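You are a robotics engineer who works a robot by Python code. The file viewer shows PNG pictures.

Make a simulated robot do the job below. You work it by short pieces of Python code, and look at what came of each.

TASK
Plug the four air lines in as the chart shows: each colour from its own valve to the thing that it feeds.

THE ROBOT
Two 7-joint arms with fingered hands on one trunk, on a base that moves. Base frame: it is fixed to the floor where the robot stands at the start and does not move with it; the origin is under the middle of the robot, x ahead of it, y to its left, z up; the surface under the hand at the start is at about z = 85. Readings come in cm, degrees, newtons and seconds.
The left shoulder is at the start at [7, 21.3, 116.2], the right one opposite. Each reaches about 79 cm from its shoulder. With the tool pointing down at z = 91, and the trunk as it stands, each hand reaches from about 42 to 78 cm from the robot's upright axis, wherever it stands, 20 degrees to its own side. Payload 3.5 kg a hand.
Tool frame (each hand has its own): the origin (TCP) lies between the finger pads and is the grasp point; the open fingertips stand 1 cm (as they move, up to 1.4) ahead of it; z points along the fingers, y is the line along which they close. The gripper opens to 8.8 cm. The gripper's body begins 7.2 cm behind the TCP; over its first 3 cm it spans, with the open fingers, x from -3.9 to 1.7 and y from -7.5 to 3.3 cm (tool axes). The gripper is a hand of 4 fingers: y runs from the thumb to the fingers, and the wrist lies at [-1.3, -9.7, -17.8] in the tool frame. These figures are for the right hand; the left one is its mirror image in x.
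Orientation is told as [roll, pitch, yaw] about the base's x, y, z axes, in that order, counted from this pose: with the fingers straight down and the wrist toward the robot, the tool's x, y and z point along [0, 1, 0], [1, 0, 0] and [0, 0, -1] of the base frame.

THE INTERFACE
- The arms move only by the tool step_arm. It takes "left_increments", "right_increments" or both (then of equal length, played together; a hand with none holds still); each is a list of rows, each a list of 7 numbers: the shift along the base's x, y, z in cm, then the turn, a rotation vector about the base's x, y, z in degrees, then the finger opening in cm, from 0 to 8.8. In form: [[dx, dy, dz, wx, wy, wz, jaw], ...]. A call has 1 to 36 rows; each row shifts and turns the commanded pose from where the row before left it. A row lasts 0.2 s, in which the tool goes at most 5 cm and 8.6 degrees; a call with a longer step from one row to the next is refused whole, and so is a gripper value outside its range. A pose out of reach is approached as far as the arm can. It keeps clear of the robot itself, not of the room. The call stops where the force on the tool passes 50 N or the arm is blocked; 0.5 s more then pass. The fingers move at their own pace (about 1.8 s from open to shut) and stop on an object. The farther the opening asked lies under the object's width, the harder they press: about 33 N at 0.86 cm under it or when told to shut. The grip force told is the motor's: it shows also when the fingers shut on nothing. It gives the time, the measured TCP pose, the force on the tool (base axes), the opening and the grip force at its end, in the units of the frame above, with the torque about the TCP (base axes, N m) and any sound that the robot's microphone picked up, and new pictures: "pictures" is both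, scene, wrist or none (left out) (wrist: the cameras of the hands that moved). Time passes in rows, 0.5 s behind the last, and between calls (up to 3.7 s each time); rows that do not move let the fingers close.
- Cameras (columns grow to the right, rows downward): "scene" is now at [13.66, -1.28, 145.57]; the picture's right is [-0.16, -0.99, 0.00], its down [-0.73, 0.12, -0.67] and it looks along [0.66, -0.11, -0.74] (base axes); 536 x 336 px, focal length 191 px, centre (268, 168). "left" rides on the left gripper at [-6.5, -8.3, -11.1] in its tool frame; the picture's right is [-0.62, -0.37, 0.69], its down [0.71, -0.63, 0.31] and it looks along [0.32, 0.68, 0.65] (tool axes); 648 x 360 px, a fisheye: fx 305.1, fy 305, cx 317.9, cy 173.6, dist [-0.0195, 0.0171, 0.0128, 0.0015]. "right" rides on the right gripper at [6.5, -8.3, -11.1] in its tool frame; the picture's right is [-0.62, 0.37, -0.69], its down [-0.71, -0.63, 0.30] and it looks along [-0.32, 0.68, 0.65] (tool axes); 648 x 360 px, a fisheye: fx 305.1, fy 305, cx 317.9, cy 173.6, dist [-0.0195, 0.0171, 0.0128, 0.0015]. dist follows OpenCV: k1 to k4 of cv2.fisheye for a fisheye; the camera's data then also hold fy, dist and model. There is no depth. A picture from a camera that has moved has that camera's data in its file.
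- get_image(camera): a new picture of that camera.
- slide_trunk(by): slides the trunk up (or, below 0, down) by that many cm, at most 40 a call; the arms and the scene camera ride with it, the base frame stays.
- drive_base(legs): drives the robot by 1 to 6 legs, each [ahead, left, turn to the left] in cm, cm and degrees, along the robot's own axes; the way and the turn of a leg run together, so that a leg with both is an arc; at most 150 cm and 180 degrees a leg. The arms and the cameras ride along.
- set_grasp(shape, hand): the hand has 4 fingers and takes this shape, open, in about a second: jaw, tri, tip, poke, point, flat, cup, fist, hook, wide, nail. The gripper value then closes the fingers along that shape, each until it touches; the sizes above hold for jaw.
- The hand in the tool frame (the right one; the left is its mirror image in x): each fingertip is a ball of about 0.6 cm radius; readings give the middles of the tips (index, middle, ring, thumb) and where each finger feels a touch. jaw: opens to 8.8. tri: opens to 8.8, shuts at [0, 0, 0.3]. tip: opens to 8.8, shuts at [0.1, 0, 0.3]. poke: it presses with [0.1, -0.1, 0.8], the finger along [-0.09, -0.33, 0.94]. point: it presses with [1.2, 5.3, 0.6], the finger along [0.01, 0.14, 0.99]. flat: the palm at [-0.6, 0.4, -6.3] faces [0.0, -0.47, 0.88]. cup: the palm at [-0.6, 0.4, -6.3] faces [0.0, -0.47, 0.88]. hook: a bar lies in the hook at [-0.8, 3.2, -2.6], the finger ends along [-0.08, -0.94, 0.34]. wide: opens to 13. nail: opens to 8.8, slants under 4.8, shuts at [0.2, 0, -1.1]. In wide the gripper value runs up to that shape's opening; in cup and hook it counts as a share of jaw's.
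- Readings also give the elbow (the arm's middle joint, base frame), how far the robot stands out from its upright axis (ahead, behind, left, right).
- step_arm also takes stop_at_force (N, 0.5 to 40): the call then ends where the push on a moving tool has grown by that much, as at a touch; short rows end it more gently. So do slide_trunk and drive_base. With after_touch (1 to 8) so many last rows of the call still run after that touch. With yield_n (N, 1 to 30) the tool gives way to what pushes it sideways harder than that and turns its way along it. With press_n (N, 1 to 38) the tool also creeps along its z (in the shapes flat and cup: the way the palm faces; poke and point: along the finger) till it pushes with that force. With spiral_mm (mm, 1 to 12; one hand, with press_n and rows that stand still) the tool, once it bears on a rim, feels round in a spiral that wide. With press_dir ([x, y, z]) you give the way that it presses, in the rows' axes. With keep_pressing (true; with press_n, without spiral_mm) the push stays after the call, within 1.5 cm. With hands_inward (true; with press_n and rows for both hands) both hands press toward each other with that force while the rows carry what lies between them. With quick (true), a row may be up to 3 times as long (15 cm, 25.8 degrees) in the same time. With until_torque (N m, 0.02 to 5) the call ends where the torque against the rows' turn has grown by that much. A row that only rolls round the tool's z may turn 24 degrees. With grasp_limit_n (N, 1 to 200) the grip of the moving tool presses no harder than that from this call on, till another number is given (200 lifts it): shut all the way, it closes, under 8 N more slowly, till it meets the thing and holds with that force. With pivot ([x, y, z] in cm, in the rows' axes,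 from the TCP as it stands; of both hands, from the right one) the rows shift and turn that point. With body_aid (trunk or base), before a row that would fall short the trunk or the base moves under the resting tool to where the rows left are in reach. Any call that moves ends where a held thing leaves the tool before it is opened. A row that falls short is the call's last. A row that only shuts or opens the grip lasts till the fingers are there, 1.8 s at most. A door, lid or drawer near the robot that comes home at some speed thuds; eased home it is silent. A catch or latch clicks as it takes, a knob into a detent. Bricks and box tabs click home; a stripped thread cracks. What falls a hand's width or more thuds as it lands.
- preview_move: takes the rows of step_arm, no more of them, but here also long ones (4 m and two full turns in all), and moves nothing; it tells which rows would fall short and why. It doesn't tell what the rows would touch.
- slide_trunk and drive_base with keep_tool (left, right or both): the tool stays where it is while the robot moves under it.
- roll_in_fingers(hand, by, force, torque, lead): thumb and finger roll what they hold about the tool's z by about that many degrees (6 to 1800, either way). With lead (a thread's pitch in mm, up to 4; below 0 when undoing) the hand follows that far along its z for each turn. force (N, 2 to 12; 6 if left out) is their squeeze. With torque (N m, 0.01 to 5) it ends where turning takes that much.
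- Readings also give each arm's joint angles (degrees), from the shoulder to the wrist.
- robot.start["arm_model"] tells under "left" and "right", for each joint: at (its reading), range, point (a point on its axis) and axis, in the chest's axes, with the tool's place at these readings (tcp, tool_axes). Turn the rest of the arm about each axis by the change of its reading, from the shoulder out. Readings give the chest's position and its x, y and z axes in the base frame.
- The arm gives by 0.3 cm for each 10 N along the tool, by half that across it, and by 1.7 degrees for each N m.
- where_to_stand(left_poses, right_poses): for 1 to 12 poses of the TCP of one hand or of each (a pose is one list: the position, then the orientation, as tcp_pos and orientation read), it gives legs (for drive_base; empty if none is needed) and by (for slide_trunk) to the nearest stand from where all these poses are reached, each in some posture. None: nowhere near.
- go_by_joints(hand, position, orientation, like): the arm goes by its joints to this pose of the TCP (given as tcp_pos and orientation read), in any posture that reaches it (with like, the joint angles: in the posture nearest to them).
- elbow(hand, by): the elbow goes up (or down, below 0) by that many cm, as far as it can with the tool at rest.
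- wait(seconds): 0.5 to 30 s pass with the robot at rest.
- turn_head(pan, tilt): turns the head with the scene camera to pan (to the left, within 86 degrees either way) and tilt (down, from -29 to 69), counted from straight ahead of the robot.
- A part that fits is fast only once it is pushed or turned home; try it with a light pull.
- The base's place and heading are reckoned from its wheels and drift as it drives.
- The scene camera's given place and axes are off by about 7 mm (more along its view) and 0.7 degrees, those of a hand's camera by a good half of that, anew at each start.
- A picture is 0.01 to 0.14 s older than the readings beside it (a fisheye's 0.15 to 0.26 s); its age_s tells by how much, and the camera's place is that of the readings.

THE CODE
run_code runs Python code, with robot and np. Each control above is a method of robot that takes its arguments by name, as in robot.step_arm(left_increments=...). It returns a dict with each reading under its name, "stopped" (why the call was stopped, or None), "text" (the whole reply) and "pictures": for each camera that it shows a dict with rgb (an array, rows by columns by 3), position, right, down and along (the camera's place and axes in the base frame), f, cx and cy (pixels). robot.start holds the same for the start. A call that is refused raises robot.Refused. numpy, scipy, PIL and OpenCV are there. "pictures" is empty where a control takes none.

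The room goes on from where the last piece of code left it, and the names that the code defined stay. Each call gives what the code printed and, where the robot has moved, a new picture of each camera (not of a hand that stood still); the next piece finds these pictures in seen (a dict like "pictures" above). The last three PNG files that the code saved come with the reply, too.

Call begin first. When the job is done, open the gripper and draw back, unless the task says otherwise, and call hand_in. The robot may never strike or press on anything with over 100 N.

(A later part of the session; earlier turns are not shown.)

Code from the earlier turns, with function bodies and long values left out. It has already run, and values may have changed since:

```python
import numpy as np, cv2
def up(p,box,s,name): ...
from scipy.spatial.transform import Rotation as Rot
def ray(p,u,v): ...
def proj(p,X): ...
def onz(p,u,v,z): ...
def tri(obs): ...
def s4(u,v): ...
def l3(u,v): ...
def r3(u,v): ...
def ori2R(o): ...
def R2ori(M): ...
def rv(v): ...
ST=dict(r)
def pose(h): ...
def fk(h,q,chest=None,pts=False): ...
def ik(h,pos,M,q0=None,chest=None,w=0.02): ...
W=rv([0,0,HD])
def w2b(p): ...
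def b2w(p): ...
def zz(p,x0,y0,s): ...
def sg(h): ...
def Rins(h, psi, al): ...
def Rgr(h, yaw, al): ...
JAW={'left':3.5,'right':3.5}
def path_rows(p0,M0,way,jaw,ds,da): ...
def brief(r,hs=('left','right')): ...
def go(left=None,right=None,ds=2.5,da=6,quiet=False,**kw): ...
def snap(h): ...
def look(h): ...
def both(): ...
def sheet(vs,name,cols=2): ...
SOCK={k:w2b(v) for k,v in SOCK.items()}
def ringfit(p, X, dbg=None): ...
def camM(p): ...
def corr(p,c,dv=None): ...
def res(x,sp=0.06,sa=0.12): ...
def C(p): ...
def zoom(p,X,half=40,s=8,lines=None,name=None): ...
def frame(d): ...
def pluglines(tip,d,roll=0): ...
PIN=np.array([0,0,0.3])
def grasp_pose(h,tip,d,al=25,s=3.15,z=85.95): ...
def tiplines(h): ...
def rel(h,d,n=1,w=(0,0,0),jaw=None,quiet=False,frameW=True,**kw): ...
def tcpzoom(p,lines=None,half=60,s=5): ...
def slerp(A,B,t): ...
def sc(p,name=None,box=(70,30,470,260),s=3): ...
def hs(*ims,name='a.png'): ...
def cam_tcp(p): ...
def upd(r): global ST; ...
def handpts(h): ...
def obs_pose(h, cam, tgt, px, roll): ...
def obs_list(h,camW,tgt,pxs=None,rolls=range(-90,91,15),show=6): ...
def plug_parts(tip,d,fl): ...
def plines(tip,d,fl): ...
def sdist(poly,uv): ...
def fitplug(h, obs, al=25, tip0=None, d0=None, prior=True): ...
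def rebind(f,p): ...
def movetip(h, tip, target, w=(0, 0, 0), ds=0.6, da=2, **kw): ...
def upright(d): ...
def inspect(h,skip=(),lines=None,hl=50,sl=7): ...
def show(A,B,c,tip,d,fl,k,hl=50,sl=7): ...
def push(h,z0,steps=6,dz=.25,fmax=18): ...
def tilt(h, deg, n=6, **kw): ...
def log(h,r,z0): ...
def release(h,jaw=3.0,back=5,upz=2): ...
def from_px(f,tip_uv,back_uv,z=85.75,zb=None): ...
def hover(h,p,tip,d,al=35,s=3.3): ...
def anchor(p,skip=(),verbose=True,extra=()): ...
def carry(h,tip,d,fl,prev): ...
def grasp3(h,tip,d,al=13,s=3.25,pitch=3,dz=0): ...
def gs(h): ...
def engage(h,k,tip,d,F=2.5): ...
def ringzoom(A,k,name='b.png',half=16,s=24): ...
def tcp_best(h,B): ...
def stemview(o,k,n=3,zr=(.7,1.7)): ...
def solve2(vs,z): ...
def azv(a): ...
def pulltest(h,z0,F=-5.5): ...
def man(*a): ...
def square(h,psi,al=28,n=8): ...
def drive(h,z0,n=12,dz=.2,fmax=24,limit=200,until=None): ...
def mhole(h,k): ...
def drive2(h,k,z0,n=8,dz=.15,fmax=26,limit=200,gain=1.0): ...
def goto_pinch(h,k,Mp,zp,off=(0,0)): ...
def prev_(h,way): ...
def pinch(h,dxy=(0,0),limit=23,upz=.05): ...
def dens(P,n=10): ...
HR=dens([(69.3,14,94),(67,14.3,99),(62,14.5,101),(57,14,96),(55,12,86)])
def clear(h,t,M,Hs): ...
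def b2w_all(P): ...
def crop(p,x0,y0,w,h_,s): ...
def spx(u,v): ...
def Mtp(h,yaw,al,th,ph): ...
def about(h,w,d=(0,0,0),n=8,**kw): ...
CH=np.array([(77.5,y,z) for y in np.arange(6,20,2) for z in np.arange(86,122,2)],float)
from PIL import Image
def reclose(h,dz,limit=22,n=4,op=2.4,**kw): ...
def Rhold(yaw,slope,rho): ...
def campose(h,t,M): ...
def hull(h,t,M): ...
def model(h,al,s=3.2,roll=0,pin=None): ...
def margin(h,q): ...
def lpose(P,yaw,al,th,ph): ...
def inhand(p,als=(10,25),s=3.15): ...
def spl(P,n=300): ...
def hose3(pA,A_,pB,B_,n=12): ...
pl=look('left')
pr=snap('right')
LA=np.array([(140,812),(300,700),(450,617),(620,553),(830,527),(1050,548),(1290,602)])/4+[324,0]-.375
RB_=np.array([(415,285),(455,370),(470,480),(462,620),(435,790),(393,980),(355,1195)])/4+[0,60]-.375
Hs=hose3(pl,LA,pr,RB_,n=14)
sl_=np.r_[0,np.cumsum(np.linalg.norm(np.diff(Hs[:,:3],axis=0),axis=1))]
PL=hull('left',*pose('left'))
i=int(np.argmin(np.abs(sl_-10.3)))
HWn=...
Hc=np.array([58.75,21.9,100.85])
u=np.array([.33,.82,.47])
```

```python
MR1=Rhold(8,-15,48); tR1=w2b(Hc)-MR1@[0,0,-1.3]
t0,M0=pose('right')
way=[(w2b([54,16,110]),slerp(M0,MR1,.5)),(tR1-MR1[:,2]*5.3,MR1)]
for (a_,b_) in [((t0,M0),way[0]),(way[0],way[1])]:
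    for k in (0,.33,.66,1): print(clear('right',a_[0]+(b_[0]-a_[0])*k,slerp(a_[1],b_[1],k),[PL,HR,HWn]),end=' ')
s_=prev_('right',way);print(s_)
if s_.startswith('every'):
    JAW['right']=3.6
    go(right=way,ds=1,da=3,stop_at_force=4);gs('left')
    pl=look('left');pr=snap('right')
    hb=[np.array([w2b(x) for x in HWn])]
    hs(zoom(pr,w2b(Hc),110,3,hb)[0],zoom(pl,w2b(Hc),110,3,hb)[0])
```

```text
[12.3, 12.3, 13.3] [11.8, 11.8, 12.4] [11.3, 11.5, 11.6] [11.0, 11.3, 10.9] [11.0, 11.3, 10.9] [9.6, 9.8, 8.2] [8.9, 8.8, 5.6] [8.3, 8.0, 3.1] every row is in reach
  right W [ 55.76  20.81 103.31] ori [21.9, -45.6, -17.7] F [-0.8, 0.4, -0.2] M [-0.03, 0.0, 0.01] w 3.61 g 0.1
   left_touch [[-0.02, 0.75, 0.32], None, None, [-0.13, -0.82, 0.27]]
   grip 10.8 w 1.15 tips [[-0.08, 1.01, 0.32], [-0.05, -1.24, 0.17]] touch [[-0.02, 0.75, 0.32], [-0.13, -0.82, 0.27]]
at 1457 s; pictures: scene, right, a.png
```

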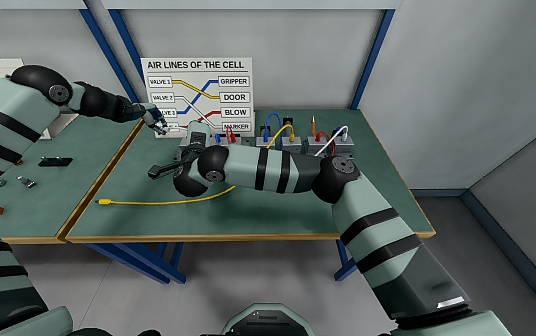

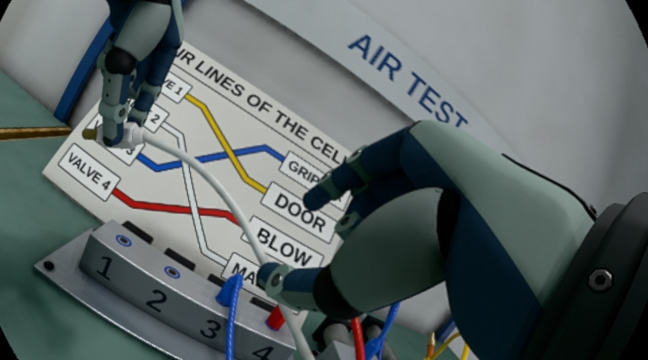

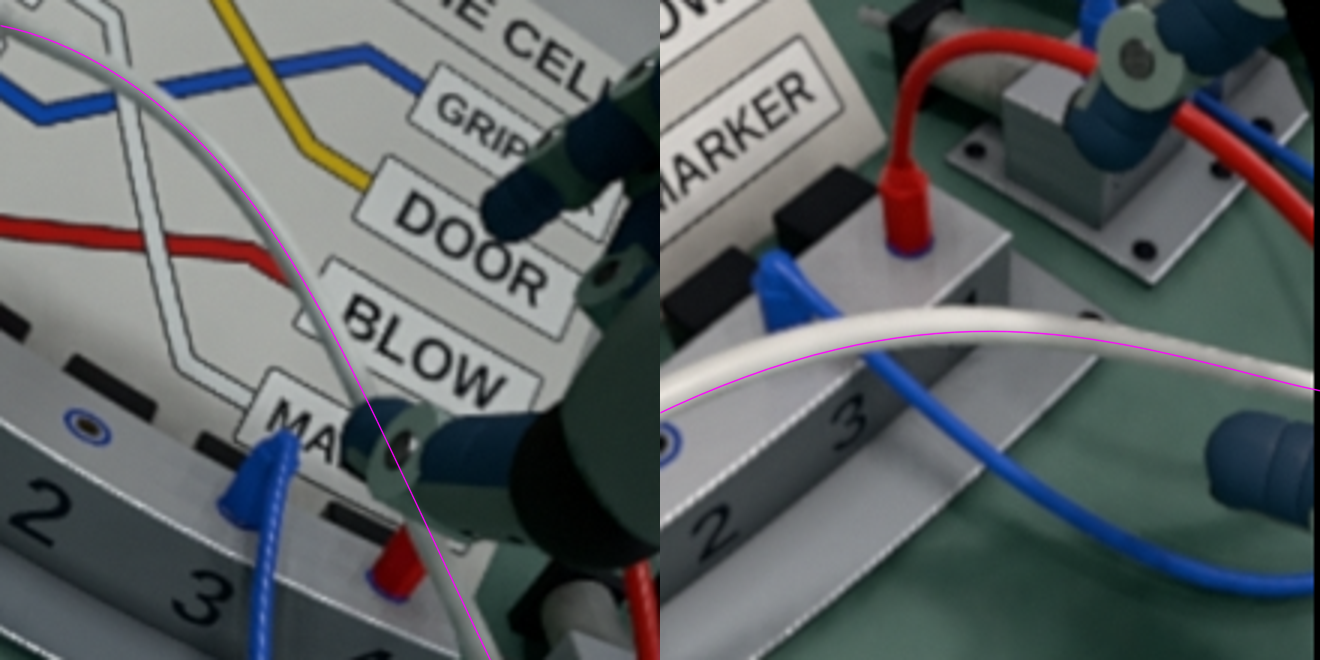

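```python
go(right=(tR1,MR1),ds=.5,da=3,stop_at_force=3)
pr=look('right');i1=tcpzoom(pr,None,half=60,s=5)[0]
print(ST.get('right_touch'))
for j in (2.0,1.0,0.15):
    rel('right',[0,0,0],2,jaw=j,quiet=True,grasp_limit_n=4)
upd(robot.wait(seconds=1));gs('right');gs('left')
pr=snap('right');pl=snap('left')
hs(i1,tcpzoom(pr,None,half=60,s=5)[0],zoom(pl,w2b(Hc),75,4)[0])
```

```text
right W [59.58 22.19 99.92] ori [21.9, -46.0, -17.7] F [-0.1, 0.3, -0.6] M [0.03, 0.0, -0.01] w 3.61 g 0.1
   left_touch [[0.01, 0.65, 0.33], None, None, [-0.07, -0.81, 0.28]]
None
   grip 4.3 w 0.0 tips [[0.07, 0.39, 0.36], [-0.11, -0.32, 0.25]] touch []
   grip 10.6 w 1.15 tips [[-0.08, 1.01, 0.32], [-0.05, -1.24, 0.17]] touch [[-0.02, 0.73, 0.29], [0.02, -0.83, 0.31]]
at 1466 s; pictures: scene, right, a.png
```

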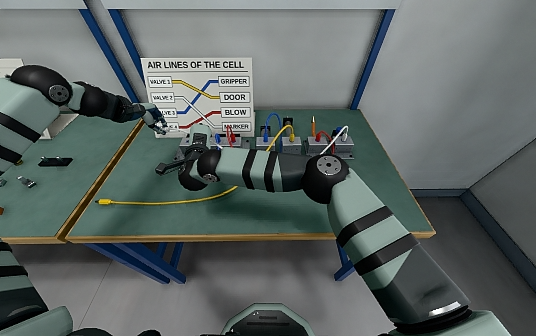

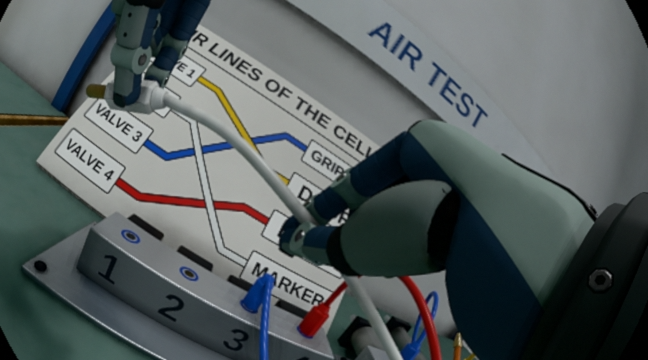

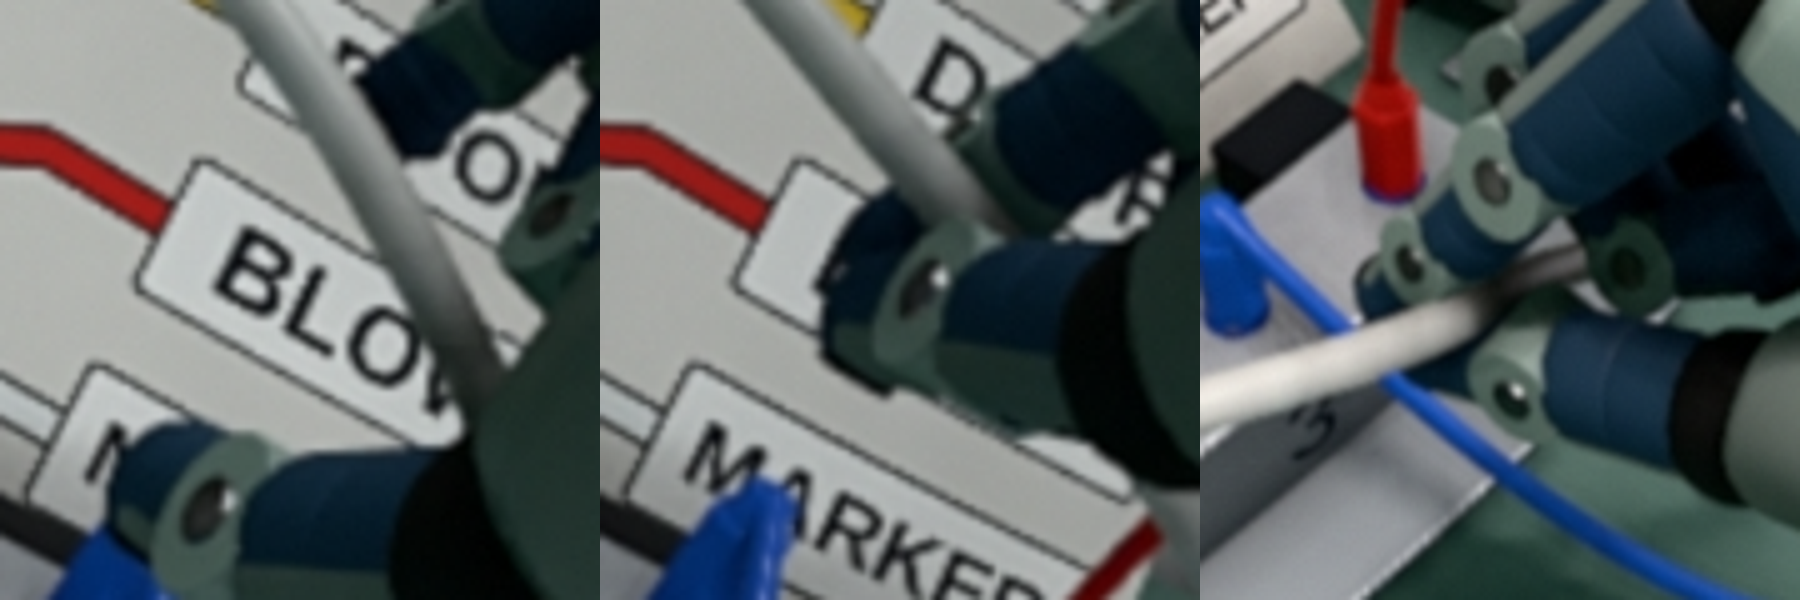

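```python
VEE=np.array([0,0,-1.3])
tl0,ML0=pose('left');P0=b2w(tl0+ML0@PIN); tr0,MRa=pose('right');H0=b2w(tr0+MRa@VEE)
c0=H0-P0;L0=np.linalg.norm(c0);el0=np.degrees(np.arcsin(c0[2]/L0));az0=np.degrees(np.arctan2(c0[1],c0[0]));print(P0,c0,L0,el0,az0)
def chord(L,el,az): 
    el,az=np.radians([el,az]); return L*np.array([np.cos(el)*np.cos(az),np.cos(el)*np.sin(az),np.sin(el)])
def stage(k):
    P=P0+(np.array([67,27.5,98])-P0)*k; ML=slerp(ML0,Rins('left',75,25),k)
    kk=k**.8
    Hh=P+chord(L0+(11.8-L0)*kk,el0+(80-el0)*kk,az0+(-82-az0)*k); MR=slerp(MRa,Rhold(38,35,40),kk)
    return (w2b(P)-ML@PIN,ML),(w2b(Hh)-MR@VEE,MR)
for k in np.linspace(0,1,7):
    l_,r_=stage(k);q,e=ik('right',*r_);ql,el_=ik('left',*l_)
    print(round(k,2),b2w(r_[0]).round(1),clear('right',*r_,[hull('left',*l_),HR,CH]),q.round(),round(e,2),round(el_,2))
def both_rows(poses,n=2):
    L=[];R=[];a=pose('left');b=pose('right')
    for l_,r_ in poses:
        for (p0,M0),(p1,M1),out,hh in((a,l_,L,'left'),(b,r_,R,'right')):
            d=p1-p0;w=Rot.from_matrix(M1@M0.T).as_rotvec(degrees=True); out+=[[float(x) for x in list(d/n)+list(w/n)+[JAW[hh]]]]*n
        a,b=l_,r_
    return dict(left_increments=L,right_increments=R)
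rows=both_rows([stage(k) for k in np.linspace(0,.35,8)[1:]],2)
s_=robot.preview_move(**rows)['text'];print(s_[:300])
if 'short' not in s_.split('\n')[0]:
    r=upd(robot.step_arm(**rows,stop_at_force=4));brief(r);gs('left');gs('right')
    pl=look('left');hs(*inhand(pl,(5,20)),tcpzoom(pl,None,half=42,s=6)[0],name='c.png')
```

```text
[ 61.26  32.99 101.16] [ -2.58 -11.18  -0.36] 11.478460836100059 -1.8166640679056818 -103.00509623026858
0.0 [ 59.6  22.2 100. ] [9.0, 4.6, 16.3] [ 85. -13.  86.  72.  -0.  76. -72.] 0.0 0.0
0.17 [ 61.3  21.5 103.3] [7.9, 6.3, 14.7] [ 90. -10.  90.  72.  12.  67. -76.] 0.0 0.0
0.33 [ 63.1  21.6 105.4] [7.6, 6.6, 13.3] [ 95. -10.  90.  67.  18.  57. -79.] 0.0 0.0
0.5 [ 64.7  22.2 107. ] [7.6, 7.5, 12.2] [ 98. -12.  89.  60.  20.  48. -85.] 0.0 0.0
0.67 [ 66.2  23.1 108.1] [7.6, 8.6, 11.3] [100. -16.  89.  51.  21.  38. -93.] 0.0 0.0
0.83 [ 67.4  24.3 108.7] [7.5, 9.9, 11.2] [ 101.  -21.   89.   39.   21.   29. -102.] 0.01 0.0
1.0 [ 68.3  25.5 108.8] [7.3, 10.8, 11.4] [  96.  -23.  104.   34.   19.   28. -128.] 0.91 0.0
every row is in reach
left fingertips at the last pose, as now bent (base frame): [[81.6, 26.0, 100.1], [80.3, 29.7, 103.9], [80.3, 31.2, 103.6], [79.5, 26.3, 100.0]]
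right fingertips at the last pose, as now bent (base frame): [[79.8, 17.1, 105.7], [75.9, 15.9, 108.6], [75.5, 14.5, 109.0], [79.3, 1
  left W [ 63.15  31.29 100.16] ori [-34.0, -3.5, -2.2] F [-0.6, -0.4, 0.8] M [0.02, -0.02, -0.03] w 1.14 g 10.8
  right W [ 63.26  21.61 105.66] ori [-10.7, -47.4, 18.3] F [0.2, 0.4, -0.9] M [-0.01, 0.01, -0.07] w 0.0 g 3.5
   left_touch [[-0.04, 0.66, 0.43], None, None, [-0.16, -0.82, 0.24]]
   grip 10.8 w 1.14 tips [[-0.08, 1.01, 0.32], [-0.14, -1.23, 0.17]] touch [[-0.04, 0.66, 0.43], [-0.16, -0.82, 0.24]]
   grip 3.5 w 0.0 tips [[0.07, 0.39, 0.36], [-0.11, -0.32, 0.25]] touch []
at 1471 s; pictures: scene, right, left, c.png
```

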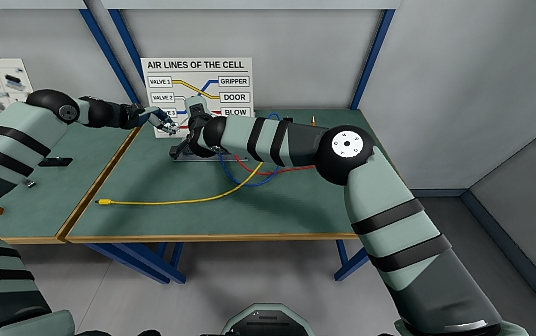

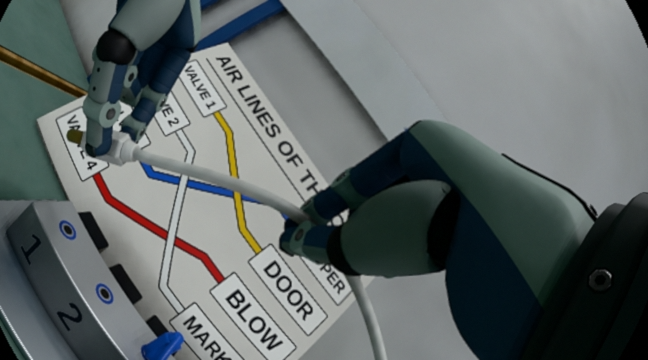

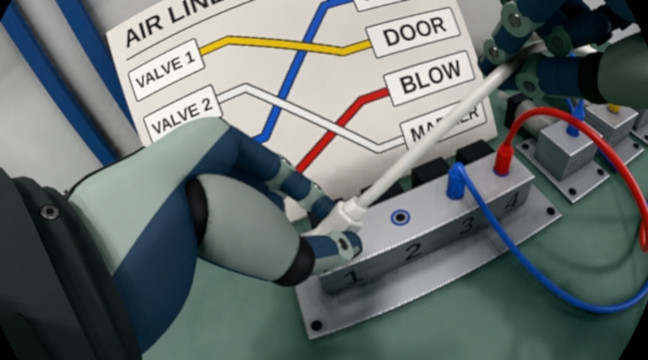

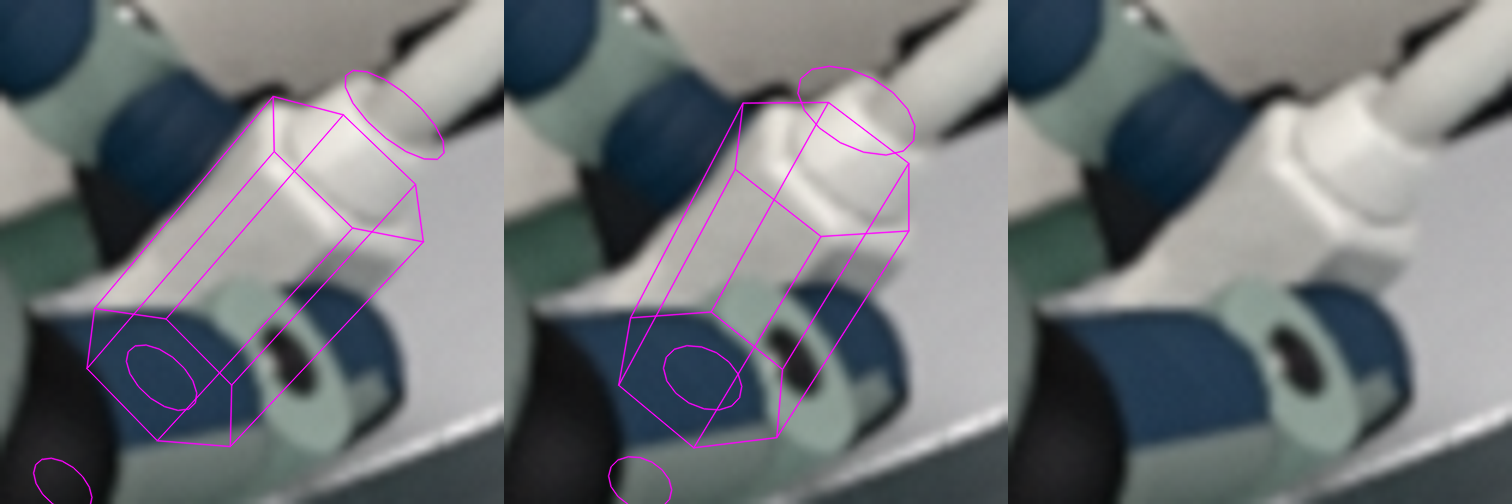

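```python
def stage(k):
    P=P0+(np.array([68.3,26.0,97.5])-P0)*k; ML=slerp(ML0,Rins('left',75,25),k)
    kk=k**.8
    Hh=P+chord(L0+(11.8-L0)*kk,el0+(80-el0)*kk,az0+(-82-az0)*k); MR=slerp(MRa,Rhold(42,33,43),kk)
    return (w2b(P)-ML@PIN,ML),(w2b(Hh)-MR@VEE,MR)
def run2(poses,n=2,F=4):
    rows=both_rows(poses,n)
    s_=robot.preview_move(**rows)['text'].split('\n')[0]
    if not s_.startswith('every'): print(s_[:400]);return None
    r=upd(robot.step_arm(**rows,stop_at_force=F));brief(r);gs('left');gs('right');return r
for k in np.linspace(.5,1,4):
    l_,r_=stage(k);q,e=ik('right',*r_)
    print(round(k,2),b2w(r_[0]).round(1),clear('right',*r_,[hull('left',*l_),HR,CH]),q.round(),round(e,2))
r=run2([stage(k) for k in np.linspace(.35,.72,9)[1:]],2)
pl=look('left');hs(*inhand(pl,(5,20)),tcpzoom(pl,None,half=42,s=6)[0],name='c.png')
```

```text
0.5 [ 65.4  21.5 106.8] [7.8, 6.5, 11.4] [ 99.  -9.  85.  63.  15.  44. -84.] 0.0
0.67 [ 67.   22.2 107.8] [7.8, 7.6, 10.1] [101. -11.  84.  55.  15.  34. -91.] 0.0
0.83 [ 68.5  23.2 108.3] [7.8, 8.4, 9.6] [102. -15.  82.  44.  15.  23. -97.] 0.0
1.0 [ 69.6  24.2 108.3] [7.6, 8.7, 9.5] [ 102.  -22.   79.   30.   15.   10. -102.] 0.01
  left W [66.29 28.18 98.75] ori [-51.8, -2.1, 2.0] F [0.3, 0.8, 0.2] M [-0.02, -0.03, -0.02] w 1.14 g 10.9
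  right W [ 67.47  22.84 108.08] ori [-30.5, -42.5, 45.2] F [0.6, 0.0, -1.2] M [-0.01, 0.01, -0.02] w 0.0 g 3.8
   left_touch [[-0.04, 0.76, 0.33], None, None, [0.01, -0.76, 0.29]]
   grip 10.9 w 1.14 tips [[-0.08, 1.01, 0.32], [0.01, -1.19, 0.22]] touch [[-0.04, 0.76, 0.33], [0.01, -0.76, 0.29]]
   grip 3.8 w 0.0 tips [[0.07, 0.39, 0.36], [-0.11, -0.32, 0.25]] touch []
at 1478 s; pictures: scene, right, left, c.png
```

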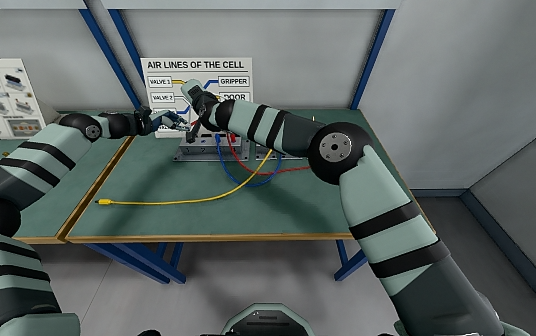

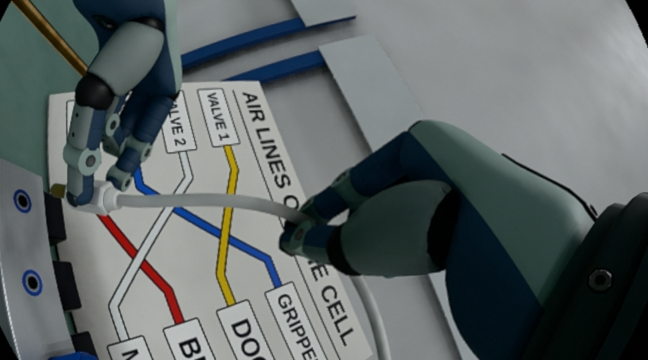

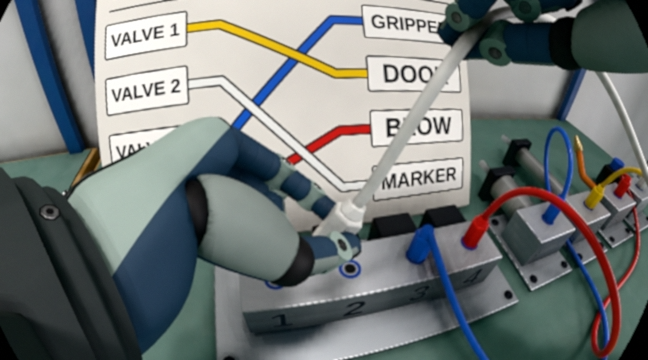

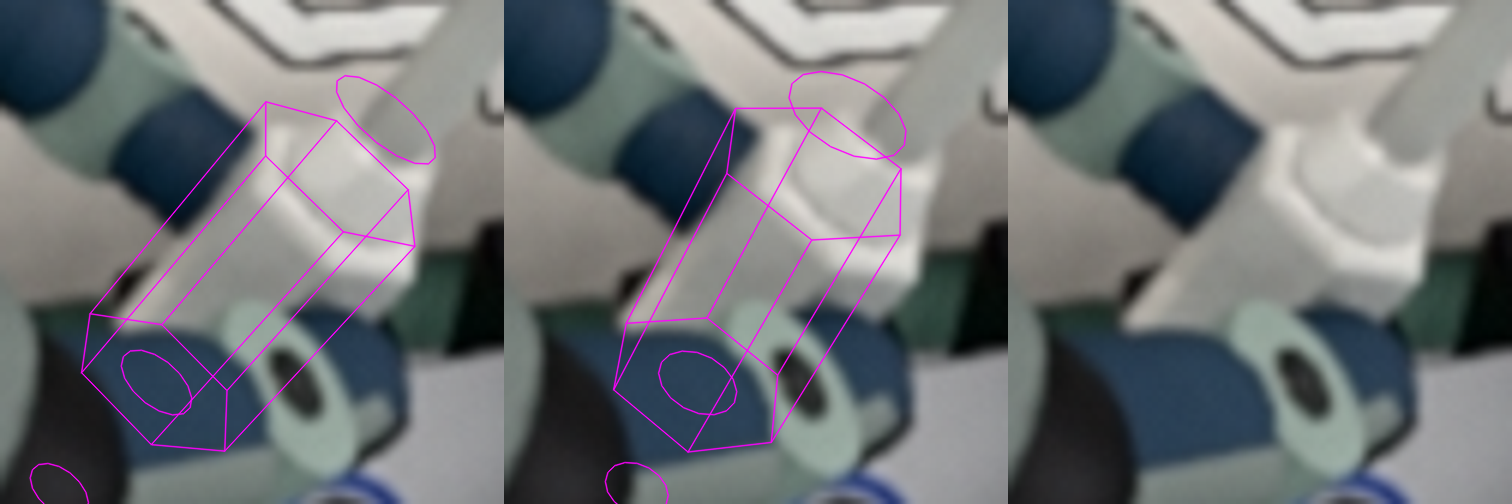

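```python
r=run2([stage(k) for k in np.linspace(.72,1,7)[1:]],2)
pl=look('left');hs(*inhand(pl,(10,25)),tcpzoom(pl,None,half=42,s=6)[0],name='c.png')
A,B,f1,f2,c=inspect('left',hl=40,sl=8)
```

```text
left W [68.08 26.36 97.81] ori [-65.0, 0.0, 5.7] F [-0.2, 0.3, -0.3] M [-0.01, -0.03, -0.02] w 1.08 g 11.0
  right W [ 69.77  24.05 108.22] ori [-42.1, -34.9, 59.3] F [0.6, -1.0, -1.2] M [0.03, -0.02, 0.0] w 0.0 g 4.7
   left_touch [[-0.07, 0.72, 0.31], None, None, [-0.01, -0.85, 0.18]]
   grip 11.0 w 1.08 tips [[-0.08, 1.01, 0.32], [0.01, -1.19, 0.22]] touch [[-0.07, 0.72, 0.31], [-0.01, -0.85, 0.18]]
   grip 4.7 w 0.0 tips [[0.07, 0.39, 0.36], [-0.11, -0.32, 0.25]] touch []
anchor right [('v1', [2.0, 2.6], 0.58)] corr [-0.15  0.1  -0.04  0.06  0.09  0.03]
anchor left [('v1', [-0.4, 1.0], 0.56)] corr [ 0.05 -0.03  0.03 -0.   -0.02 -0.01]
at 1486 s; pictures: scene, right, left, c.png, a.png
```

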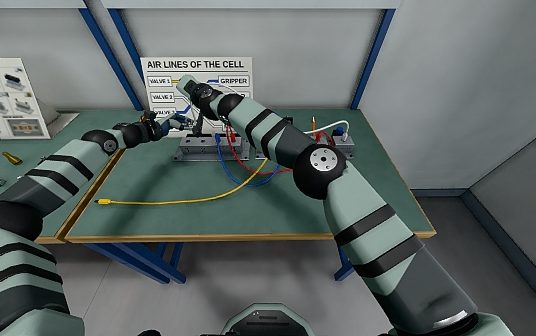

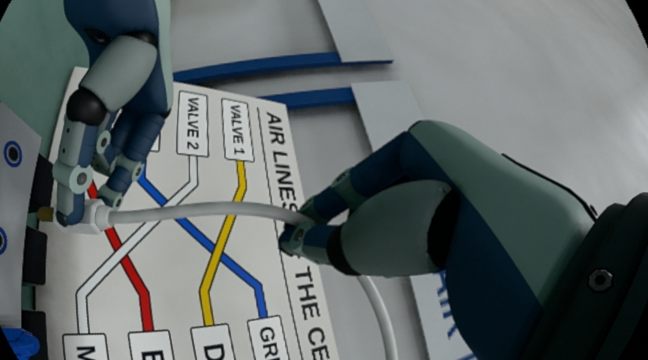

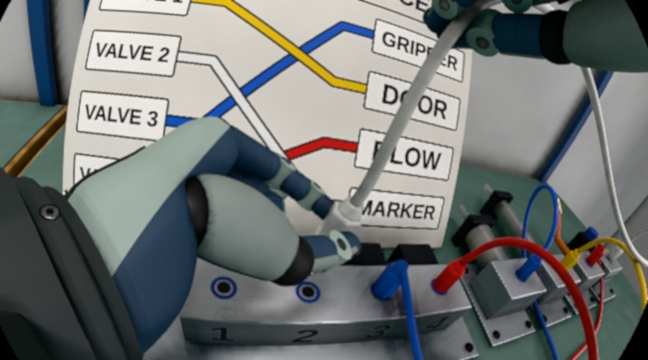

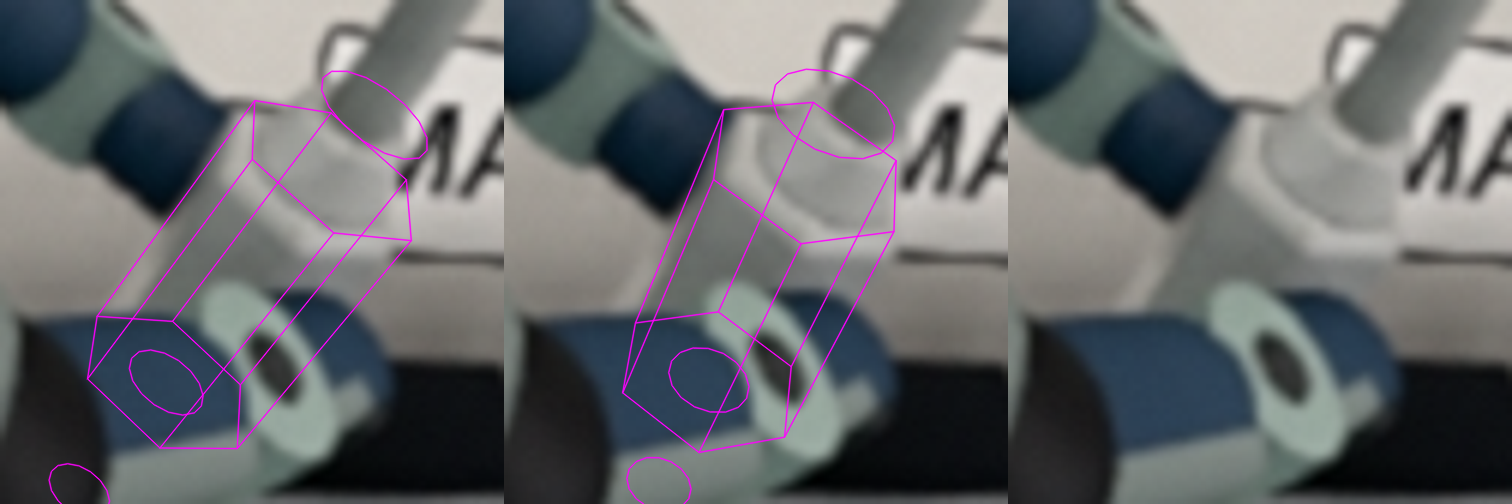

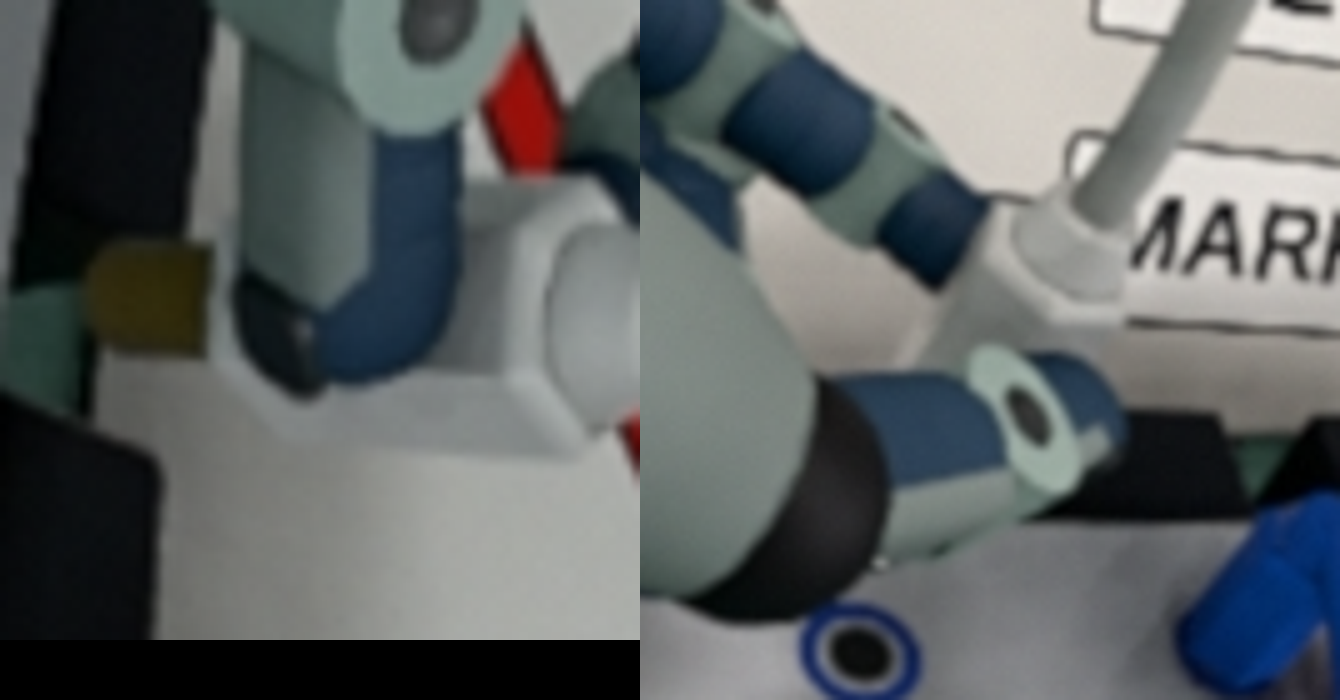

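```python
tip,d,fl=fitplug('left',[(f1,'tip',119,300),(f1,'stem',170,241),(f1,'stem',170,358),(f1,'hex',500,177),(f1,'hex',450,452),(f1,'hex',300,438),(f1,'hex',570,176),(f1,'hex',560,457),
  (f2,'col',465,215),(f2,'hex',350,215),(f2,'hex',262,358),(f2,'hex',483,325)],al=15)
t,M=pose('left');c=t+M@PIN+[0,0,-.6]
hs(zoom(A,c,45,7,plines(tip,d,fl))[0],zoom(B,c+[0,0,.7],45,7,plines(tip,d,fl))[0])
```

```text
tip W [68.29 26.44 94.45] dir W [ 0.02  0.15 -0.99] tilt 8.5 | tool tip [3.1  0.1  1.32] dir [0.95 0.06 0.29] sd [0.08 0.03 0.07 0.02 0.01]
  res [-0.7 -0.2 -3.1 -1.8  0.2 -0.6  0.7 -0.2  0.  -1.4 -2.3 -1.   1.   0.8  0.2  0.2  0.   0.9]
at 1486 s; pictures: a.png
```

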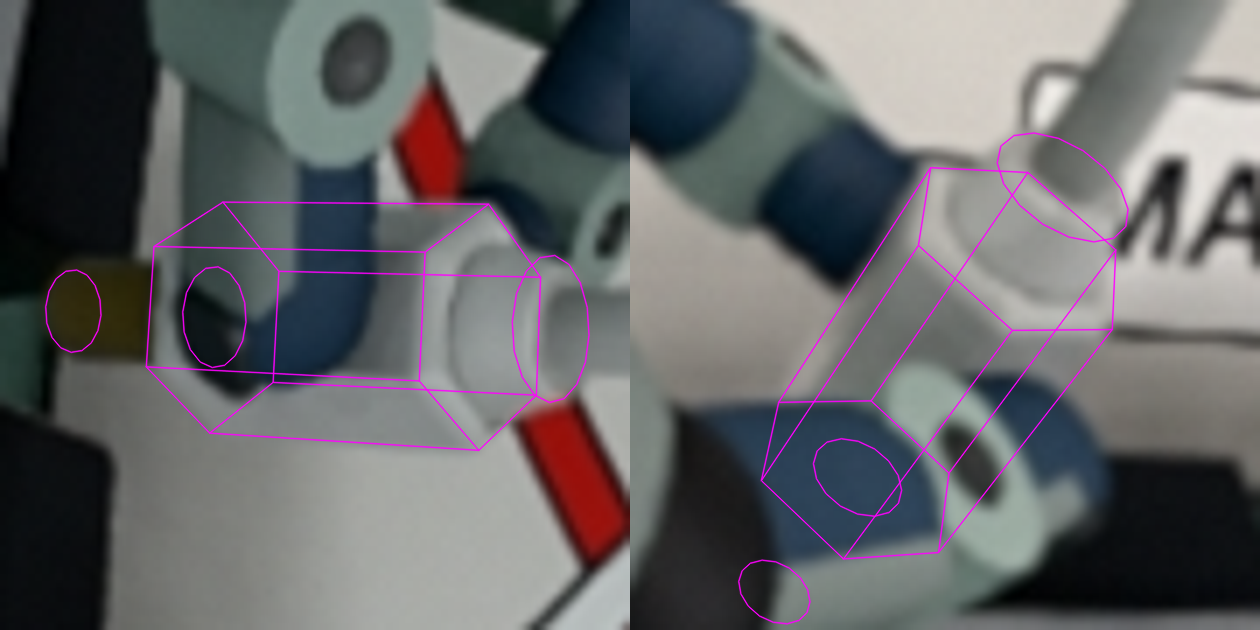

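```python
def move2(dP,w=(0,0,0),MR=None,dH=(0,0,0),n=None,F=3,show_=True):
    # dP, w, dH in base axes; w about the pinch point
    t,M=pose('left');tr,Mr=pose('right'); P=t+M@PIN; Hh=tr+Mr@VEE; dP=np.array(dP,float);w=np.array(w,float);dH=np.array(dH,float)
    if MR is None: MR=Mr
    wr=Rot.from_matrix(MR@Mr.T).magnitude()*57.3
    if n is None: n=max(1,int(np.ceil(max(np.linalg.norm(dP)/.35,np.linalg.norm(w)/1.5,wr/1.8,np.linalg.norm(dH)/.35))))
    ps=[]
    for k in np.linspace(0,1,n+1)[1:]:
        M1=rv(w*k)@M; M2=slerp(Mr,MR,k)
        ps.append(((P+dP*k-M1@PIN,M1),(Hh+(dP+dH)*k-M2@VEE,M2)))
    rows=both_rows(ps,1)
    if not dP.any() and not w.any(): rows.pop('left_increments')
    s_=robot.preview_move(**rows)['text'].split('\n')[0]
    if not s_.startswith('every'): print(s_[:400]);return None
    r=upd(robot.step_arm(**rows,stop_at_force=F))
    if show_: brief(r);gs('left')
    return r
t,M=pose('left');P=t+M@PIN;w=upright(d)
tgt=SOCK['v2']+[0,0,1.1]; dP=tgt+rv(w)@(P-tip)-P; print(dP@W,w@W)
MRn=Rhold(42,30,35)
tr,Mr=pose('right');Hh=tr+Mr@VEE+dP; q,e=ik('right',Hh-MRn@VEE,MRn);print(q.round(),e,proj(campose('right',Hh-MRn@VEE,MRn),SOCK['v2']),clear('right',Hh-MRn@VEE,MRn,[hull('left',P+dP-rv(w)@M@PIN,rv(w)@M),HR,CH]))
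if e<.05:
    r=move2(dP,w,MRn)
    A,B,f1,f2,c=inspect('left',hl=44,sl=8)
```

```text
[ 0.72 -0.42 -3.37] [-8.39  1.03  0.  ]
[  93.  -23.  108.   27.   21.   21. -131.] 0.8347118733561641 [ 63.74 223.99] [9.2, 6.7, 8.4]
at 1486 s; pictures: none, as the robot has not moved
```

```python
print(b2w(Hh),ST['right_joint angles'])
for yaw in (20,30,42,55,65):
  for slope in (15,28):
    for rho in (30,36,42):
        M2=Rhold(yaw,slope,rho); t2=Hh-M2@VEE; q,e=ik('right',t2,M2); c_=campose('right',t2,M2); v=(SOCK['v2']-c_['position'])@W
        print(yaw,slope,rho,'az',round(np.degrees(np.arctan2(v[1],v[0]))),'el',round(np.degrees(np.arcsin(-v[2]/np.linalg.norm(v)))),'px',proj(c_,SOCK['v2']).round(),'e',round(e,2),q.round())
```

```text
[ 69.46  23.48 105.64] [101.9, -20.2, 81.8, 33.7, 15.2, 13.5, -104.7]
20 15 30 az -3 el 54 px [ 94. 270.] e 3.64 [  89.  -23.  116.   35.   21.   47. -116.]
20 15 36 az -1 el 51 px [ 82. 285.] e 2.46 [  90.  -23.  110.   35.   16.   44. -114.]
20 15 42 az 0 el 49 px [ 71. 300.] e 1.47 [  90.  -23.  103.   35.   11.   41. -111.]
20 28 30 az -5 el 50 px [ 69. 225.] e 4.45 [  89.  -23.  113.   38.   18.   52. -127.]
20 28 36 az -2 el 48 px [ 56. 237.] e 3.18 [  89.  -23.  107.   37.   14.   48. -125.]
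20 28 42 az 1 el 46 px [ 43. 248.] e 2.06 [  89.  -23.  101.   36.    9.   44. -123.]
30 15 30 az 7 el 53 px [ 97. 268.] e 2.51 [  91.  -23.  118.   30.   24.   36. -120.]
30 15 36 az 9 el 50 px [ 86. 282.] e 1.29 [  91.  -23.  111.   30.   19.   31. -117.]
30 15 42 az 10 el 48 px [ 74. 297.] e 0.26 [  91.  -23.  103.   29.   13.   27. -112.]
30 28 30 az 5 el 50 px [ 72. 223.] e 2.94 [  90.  -23.  114.   34.   21.   41. -130.]
30 28 36 az 8 el 47 px [ 60. 235.] e 1.69 [  90.  -23.  108.   33.   17.   36. -127.]
30 28 42 az 11 el 45 px [ 47. 246.] e 0.6 [  90.  -23.  102.   32.   12.   31. -124.]
42 15 30 az 19 el 52 px [101. 266.] e 1.96 [  93.  -23.  120.   24.   28.   21. -127.]
42 15 36 az 21 el 50 px [ 90. 280.] e 0.78 [ 98. -23.  90.  23.  22.   6. -98.]
42 15 42 az 22 el 47 px [ 79. 295.] e 0.01 [ 98. -21.  76.  27.  12.   4. -86.]
42 28 30 az 18 el 49 px [ 77. 222.] e 1.82 [  92.  -23.  115.   27.   25.   26. -134.]
42 28 36 az 20 el 47 px [ 65. 234.] e 0.67 [  93.  -23.  106.   26.   20.   18. -127.]
42 28 42 az 23 el 44 px [ 52. 245.] e 0.01 [  98.  -21.   78.   29.   13.    9. -100.]
55 15 30 az 32 el 51 px [106. 266.] e 1.93 [105. -23.  55.  22.   9. -19. -67.]
55 15 36 az 33 el 49 px [ 95. 280.] e 1.06 [101. -23.  58.  19.   5. -17. -71.]
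55 15 42 az 35 el 46 px [ 84. 295.] e 0.46 [ 97. -23.  66.  16.   1. -17. -79.]
55 28 30 az 30 el 48 px [ 82. 223.] e 1.46 [104. -23.  65.  25.  16.  -9. -88.]
55 28 36 az 33 el 46 px [ 70. 234.] e 0.57 [101. -23.  65.  22.   9. -11. -90.]
55 28 42 az 35 el 43 px [ 58. 246.] e 0.03 [ 98. -23.  64.  19.   1. -12. -90.]
65 15 30 az 41 el 50 px [110. 266.] e 2.71 [101. -23.  53.  16.   1. -29. -69.]
65 15 36 az 43 el 48 px [ 99. 281.] e 2.17 [ 98. -23.  61.  13.   0. -29. -77.]
65 15 42 az 44 el 46 px [ 89. 296.] e 1.86 [ 94. -22.  72.  11.  -0. -29. -88.]
65 28 30 az 40 el 47 px [ 86. 224.] e 1.76 [103. -23.  55.  19.   4. -22. -83.]
65 28 36 az 42 el 45 px [ 74. 236.] e 1.3 [ 98. -23.  61.  15.   1. -24. -89.]
65 28 42 az 45 el 43 px [ 62. 248.] e 1.15 [  94.  -23.   71.   12.   -0.  -26. -100.]
at 1486 s; pictures: none, as the robot has not moved
```

```python
MRn=Rhold(40,30,44)
r=move2(dP,w,MRn)
if r is not None:
    A,B,f1,f2,c=inspect('left',hl=44,sl=8)
```

```text
left W [68.94 25.93 94.32] ori [-72.7, 3.2, 5.4] F [-0.2, 0.3, 0.4] M [-0.06, 0.02, -0.01] w 1.08 g 11.0
  right W [ 70.46  23.6  104.79] ori [-38.6, -37.2, 56.4] F [0.0, -0.1, -1.0] M [-0.03, -0.05, -0.01] w 0.0 g 3.9
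   left_touch [[0.01, 0.64, 0.26], None, None, [0.03, -0.87, 0.11]]
   grip 11.0 w 1.08 tips [[-0.08, 1.01, 0.32], [0.01, -1.19, 0.22]] touch [[0.01, 0.64, 0.26], [0.03, -0.87, 0.11]]
anchor right [('v1', [-0.6, -2.2], 0.52)] corr [ 0.06 -0.1   0.   -0.06 -0.04 -0.02]
anchor left [] corr [0. 0. 0. 0. 0. 0.]
at 1490 s; pictures: scene, right, left, a.png
```

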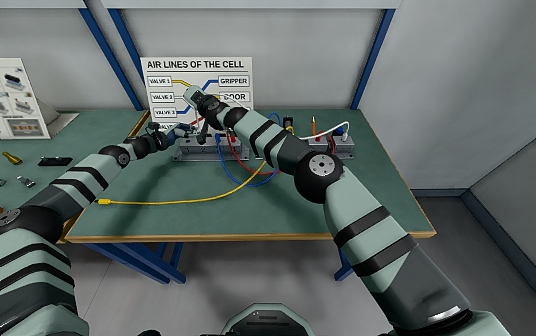

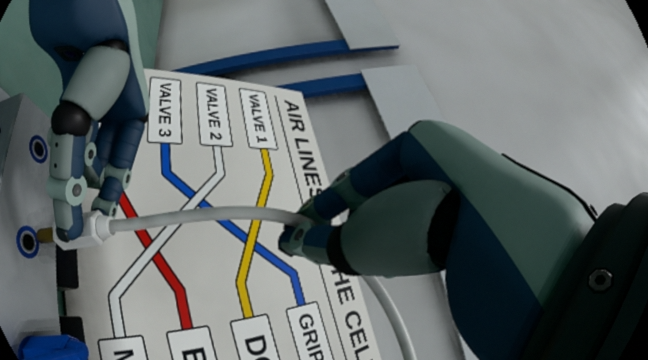

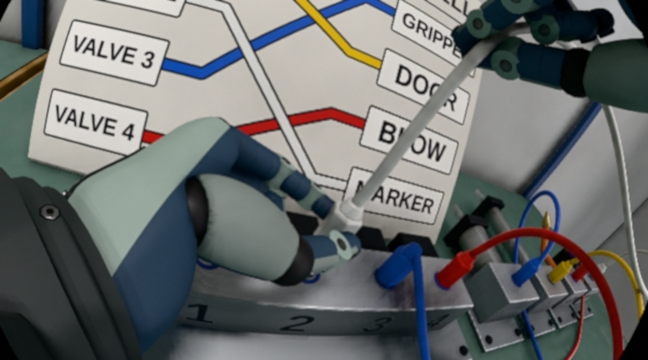

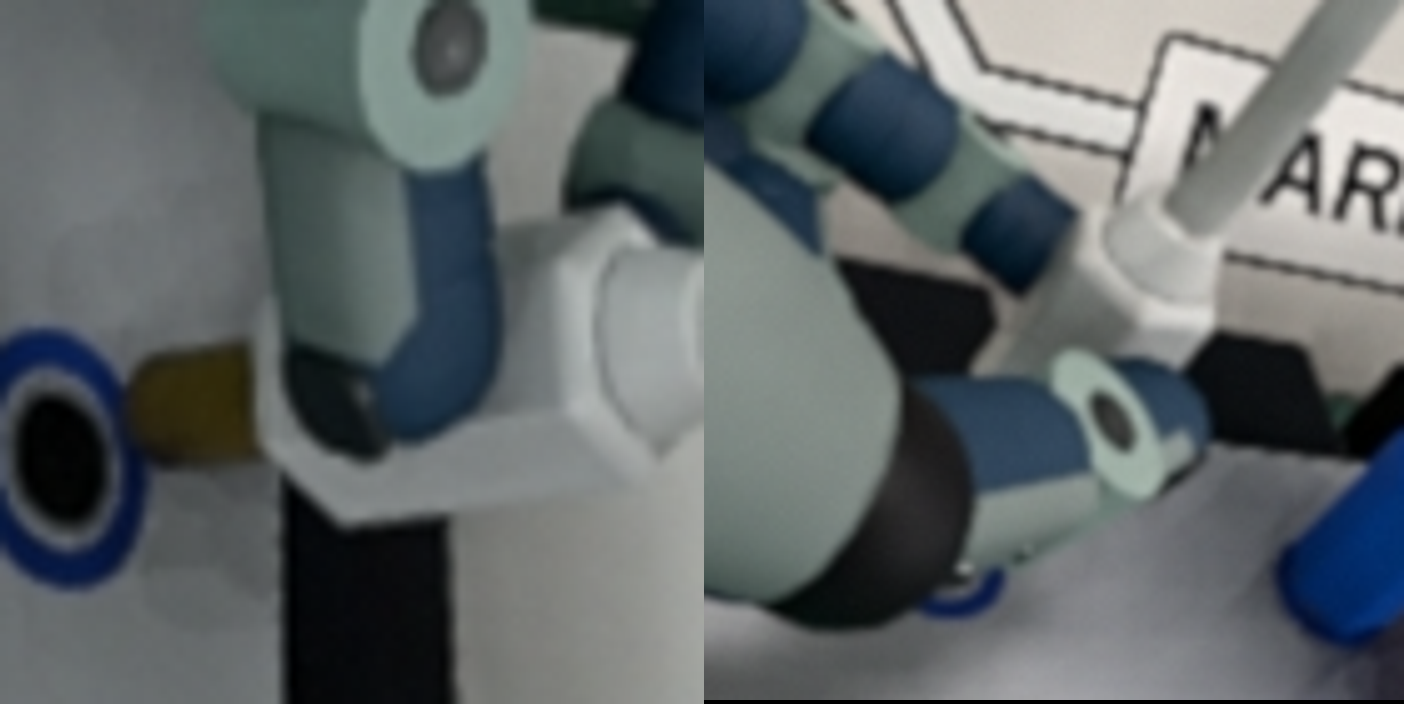

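```python
own0=tcpzoom(snap('left'),None,half=35,s=7)[0]
r=move2([0,0,0],MR=Rhold(31,28,44))
upd(robot.wait(seconds=.5));va=stemview('right','v2',zr=(1.1,1.6))
own1=tcpzoom(snap('left'),None,half=35,s=7)[0]
r=move2([0,0,0],MR=Rhold(53,28,44))
upd(robot.wait(seconds=.5));vb=stemview('right','v2',zr=(1.1,1.6))
own2=tcpzoom(snap('left'),None,half=35,s=7)[0]
hs(own0,own1,own2,name='c.png');hs(va['im'],vb['im'])
```

```text
left W [68.93 25.95 94.31] ori [-72.7, 3.2, 5.4] F [-0.3, -0.6, 0.2] M [-0.01, 0.0, 0.03] w 1.08 g 11.4
  right W [ 70.34  23.44 104.88] ori [-36.5, -37.6, 45.6] F [0.4, -0.1, -1.7] M [-0.02, 0.03, 0.02] w 0.0 g 3.9
   left_touch [[0.01, 0.72, 0.3], None, None, [-0.04, -0.86, 0.22]]
   grip 11.4 w 1.08 tips [[-0.08, 1.01, 0.32], [0.01, -1.19, 0.22]] touch [[0.01, 0.72, 0.3], [-0.04, -0.86, 0.22]]
 view az 13 el 47 ring 0.024 1.48 stem at z=1.1 -0.101 lean 3.3
  left W [68.95 25.96 94.32] ori [-72.7, 3.2, 5.4] F [-0.8, -0.6, -0.3] M [0.0, -0.02, -0.01] w 1.08 g 11.3
  right W [ 70.46  23.89 104.92] ori [-36.4, -37.8, 68.1] F [0.2, -0.1, -1.6] M [-0.07, -0.04, -0.04] w 0.0 g 3.9
   left_touch [[-0.02, 0.74, 0.31], None, None, [-0.03, -0.84, 0.18]]
   grip 11.3 w 1.08 tips [[-0.08, 1.01, 0.32], [0.01, -1.19, 0.22]] touch [[-0.02, 0.74, 0.31], [-0.03, -0.84, 0.18]]
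 view az 35 el 45 ring 0.053 1.45 stem at z=1.1 -0.128 lean 3.4
at 1501 s; pictures: scene, right, c.png, a.png
```

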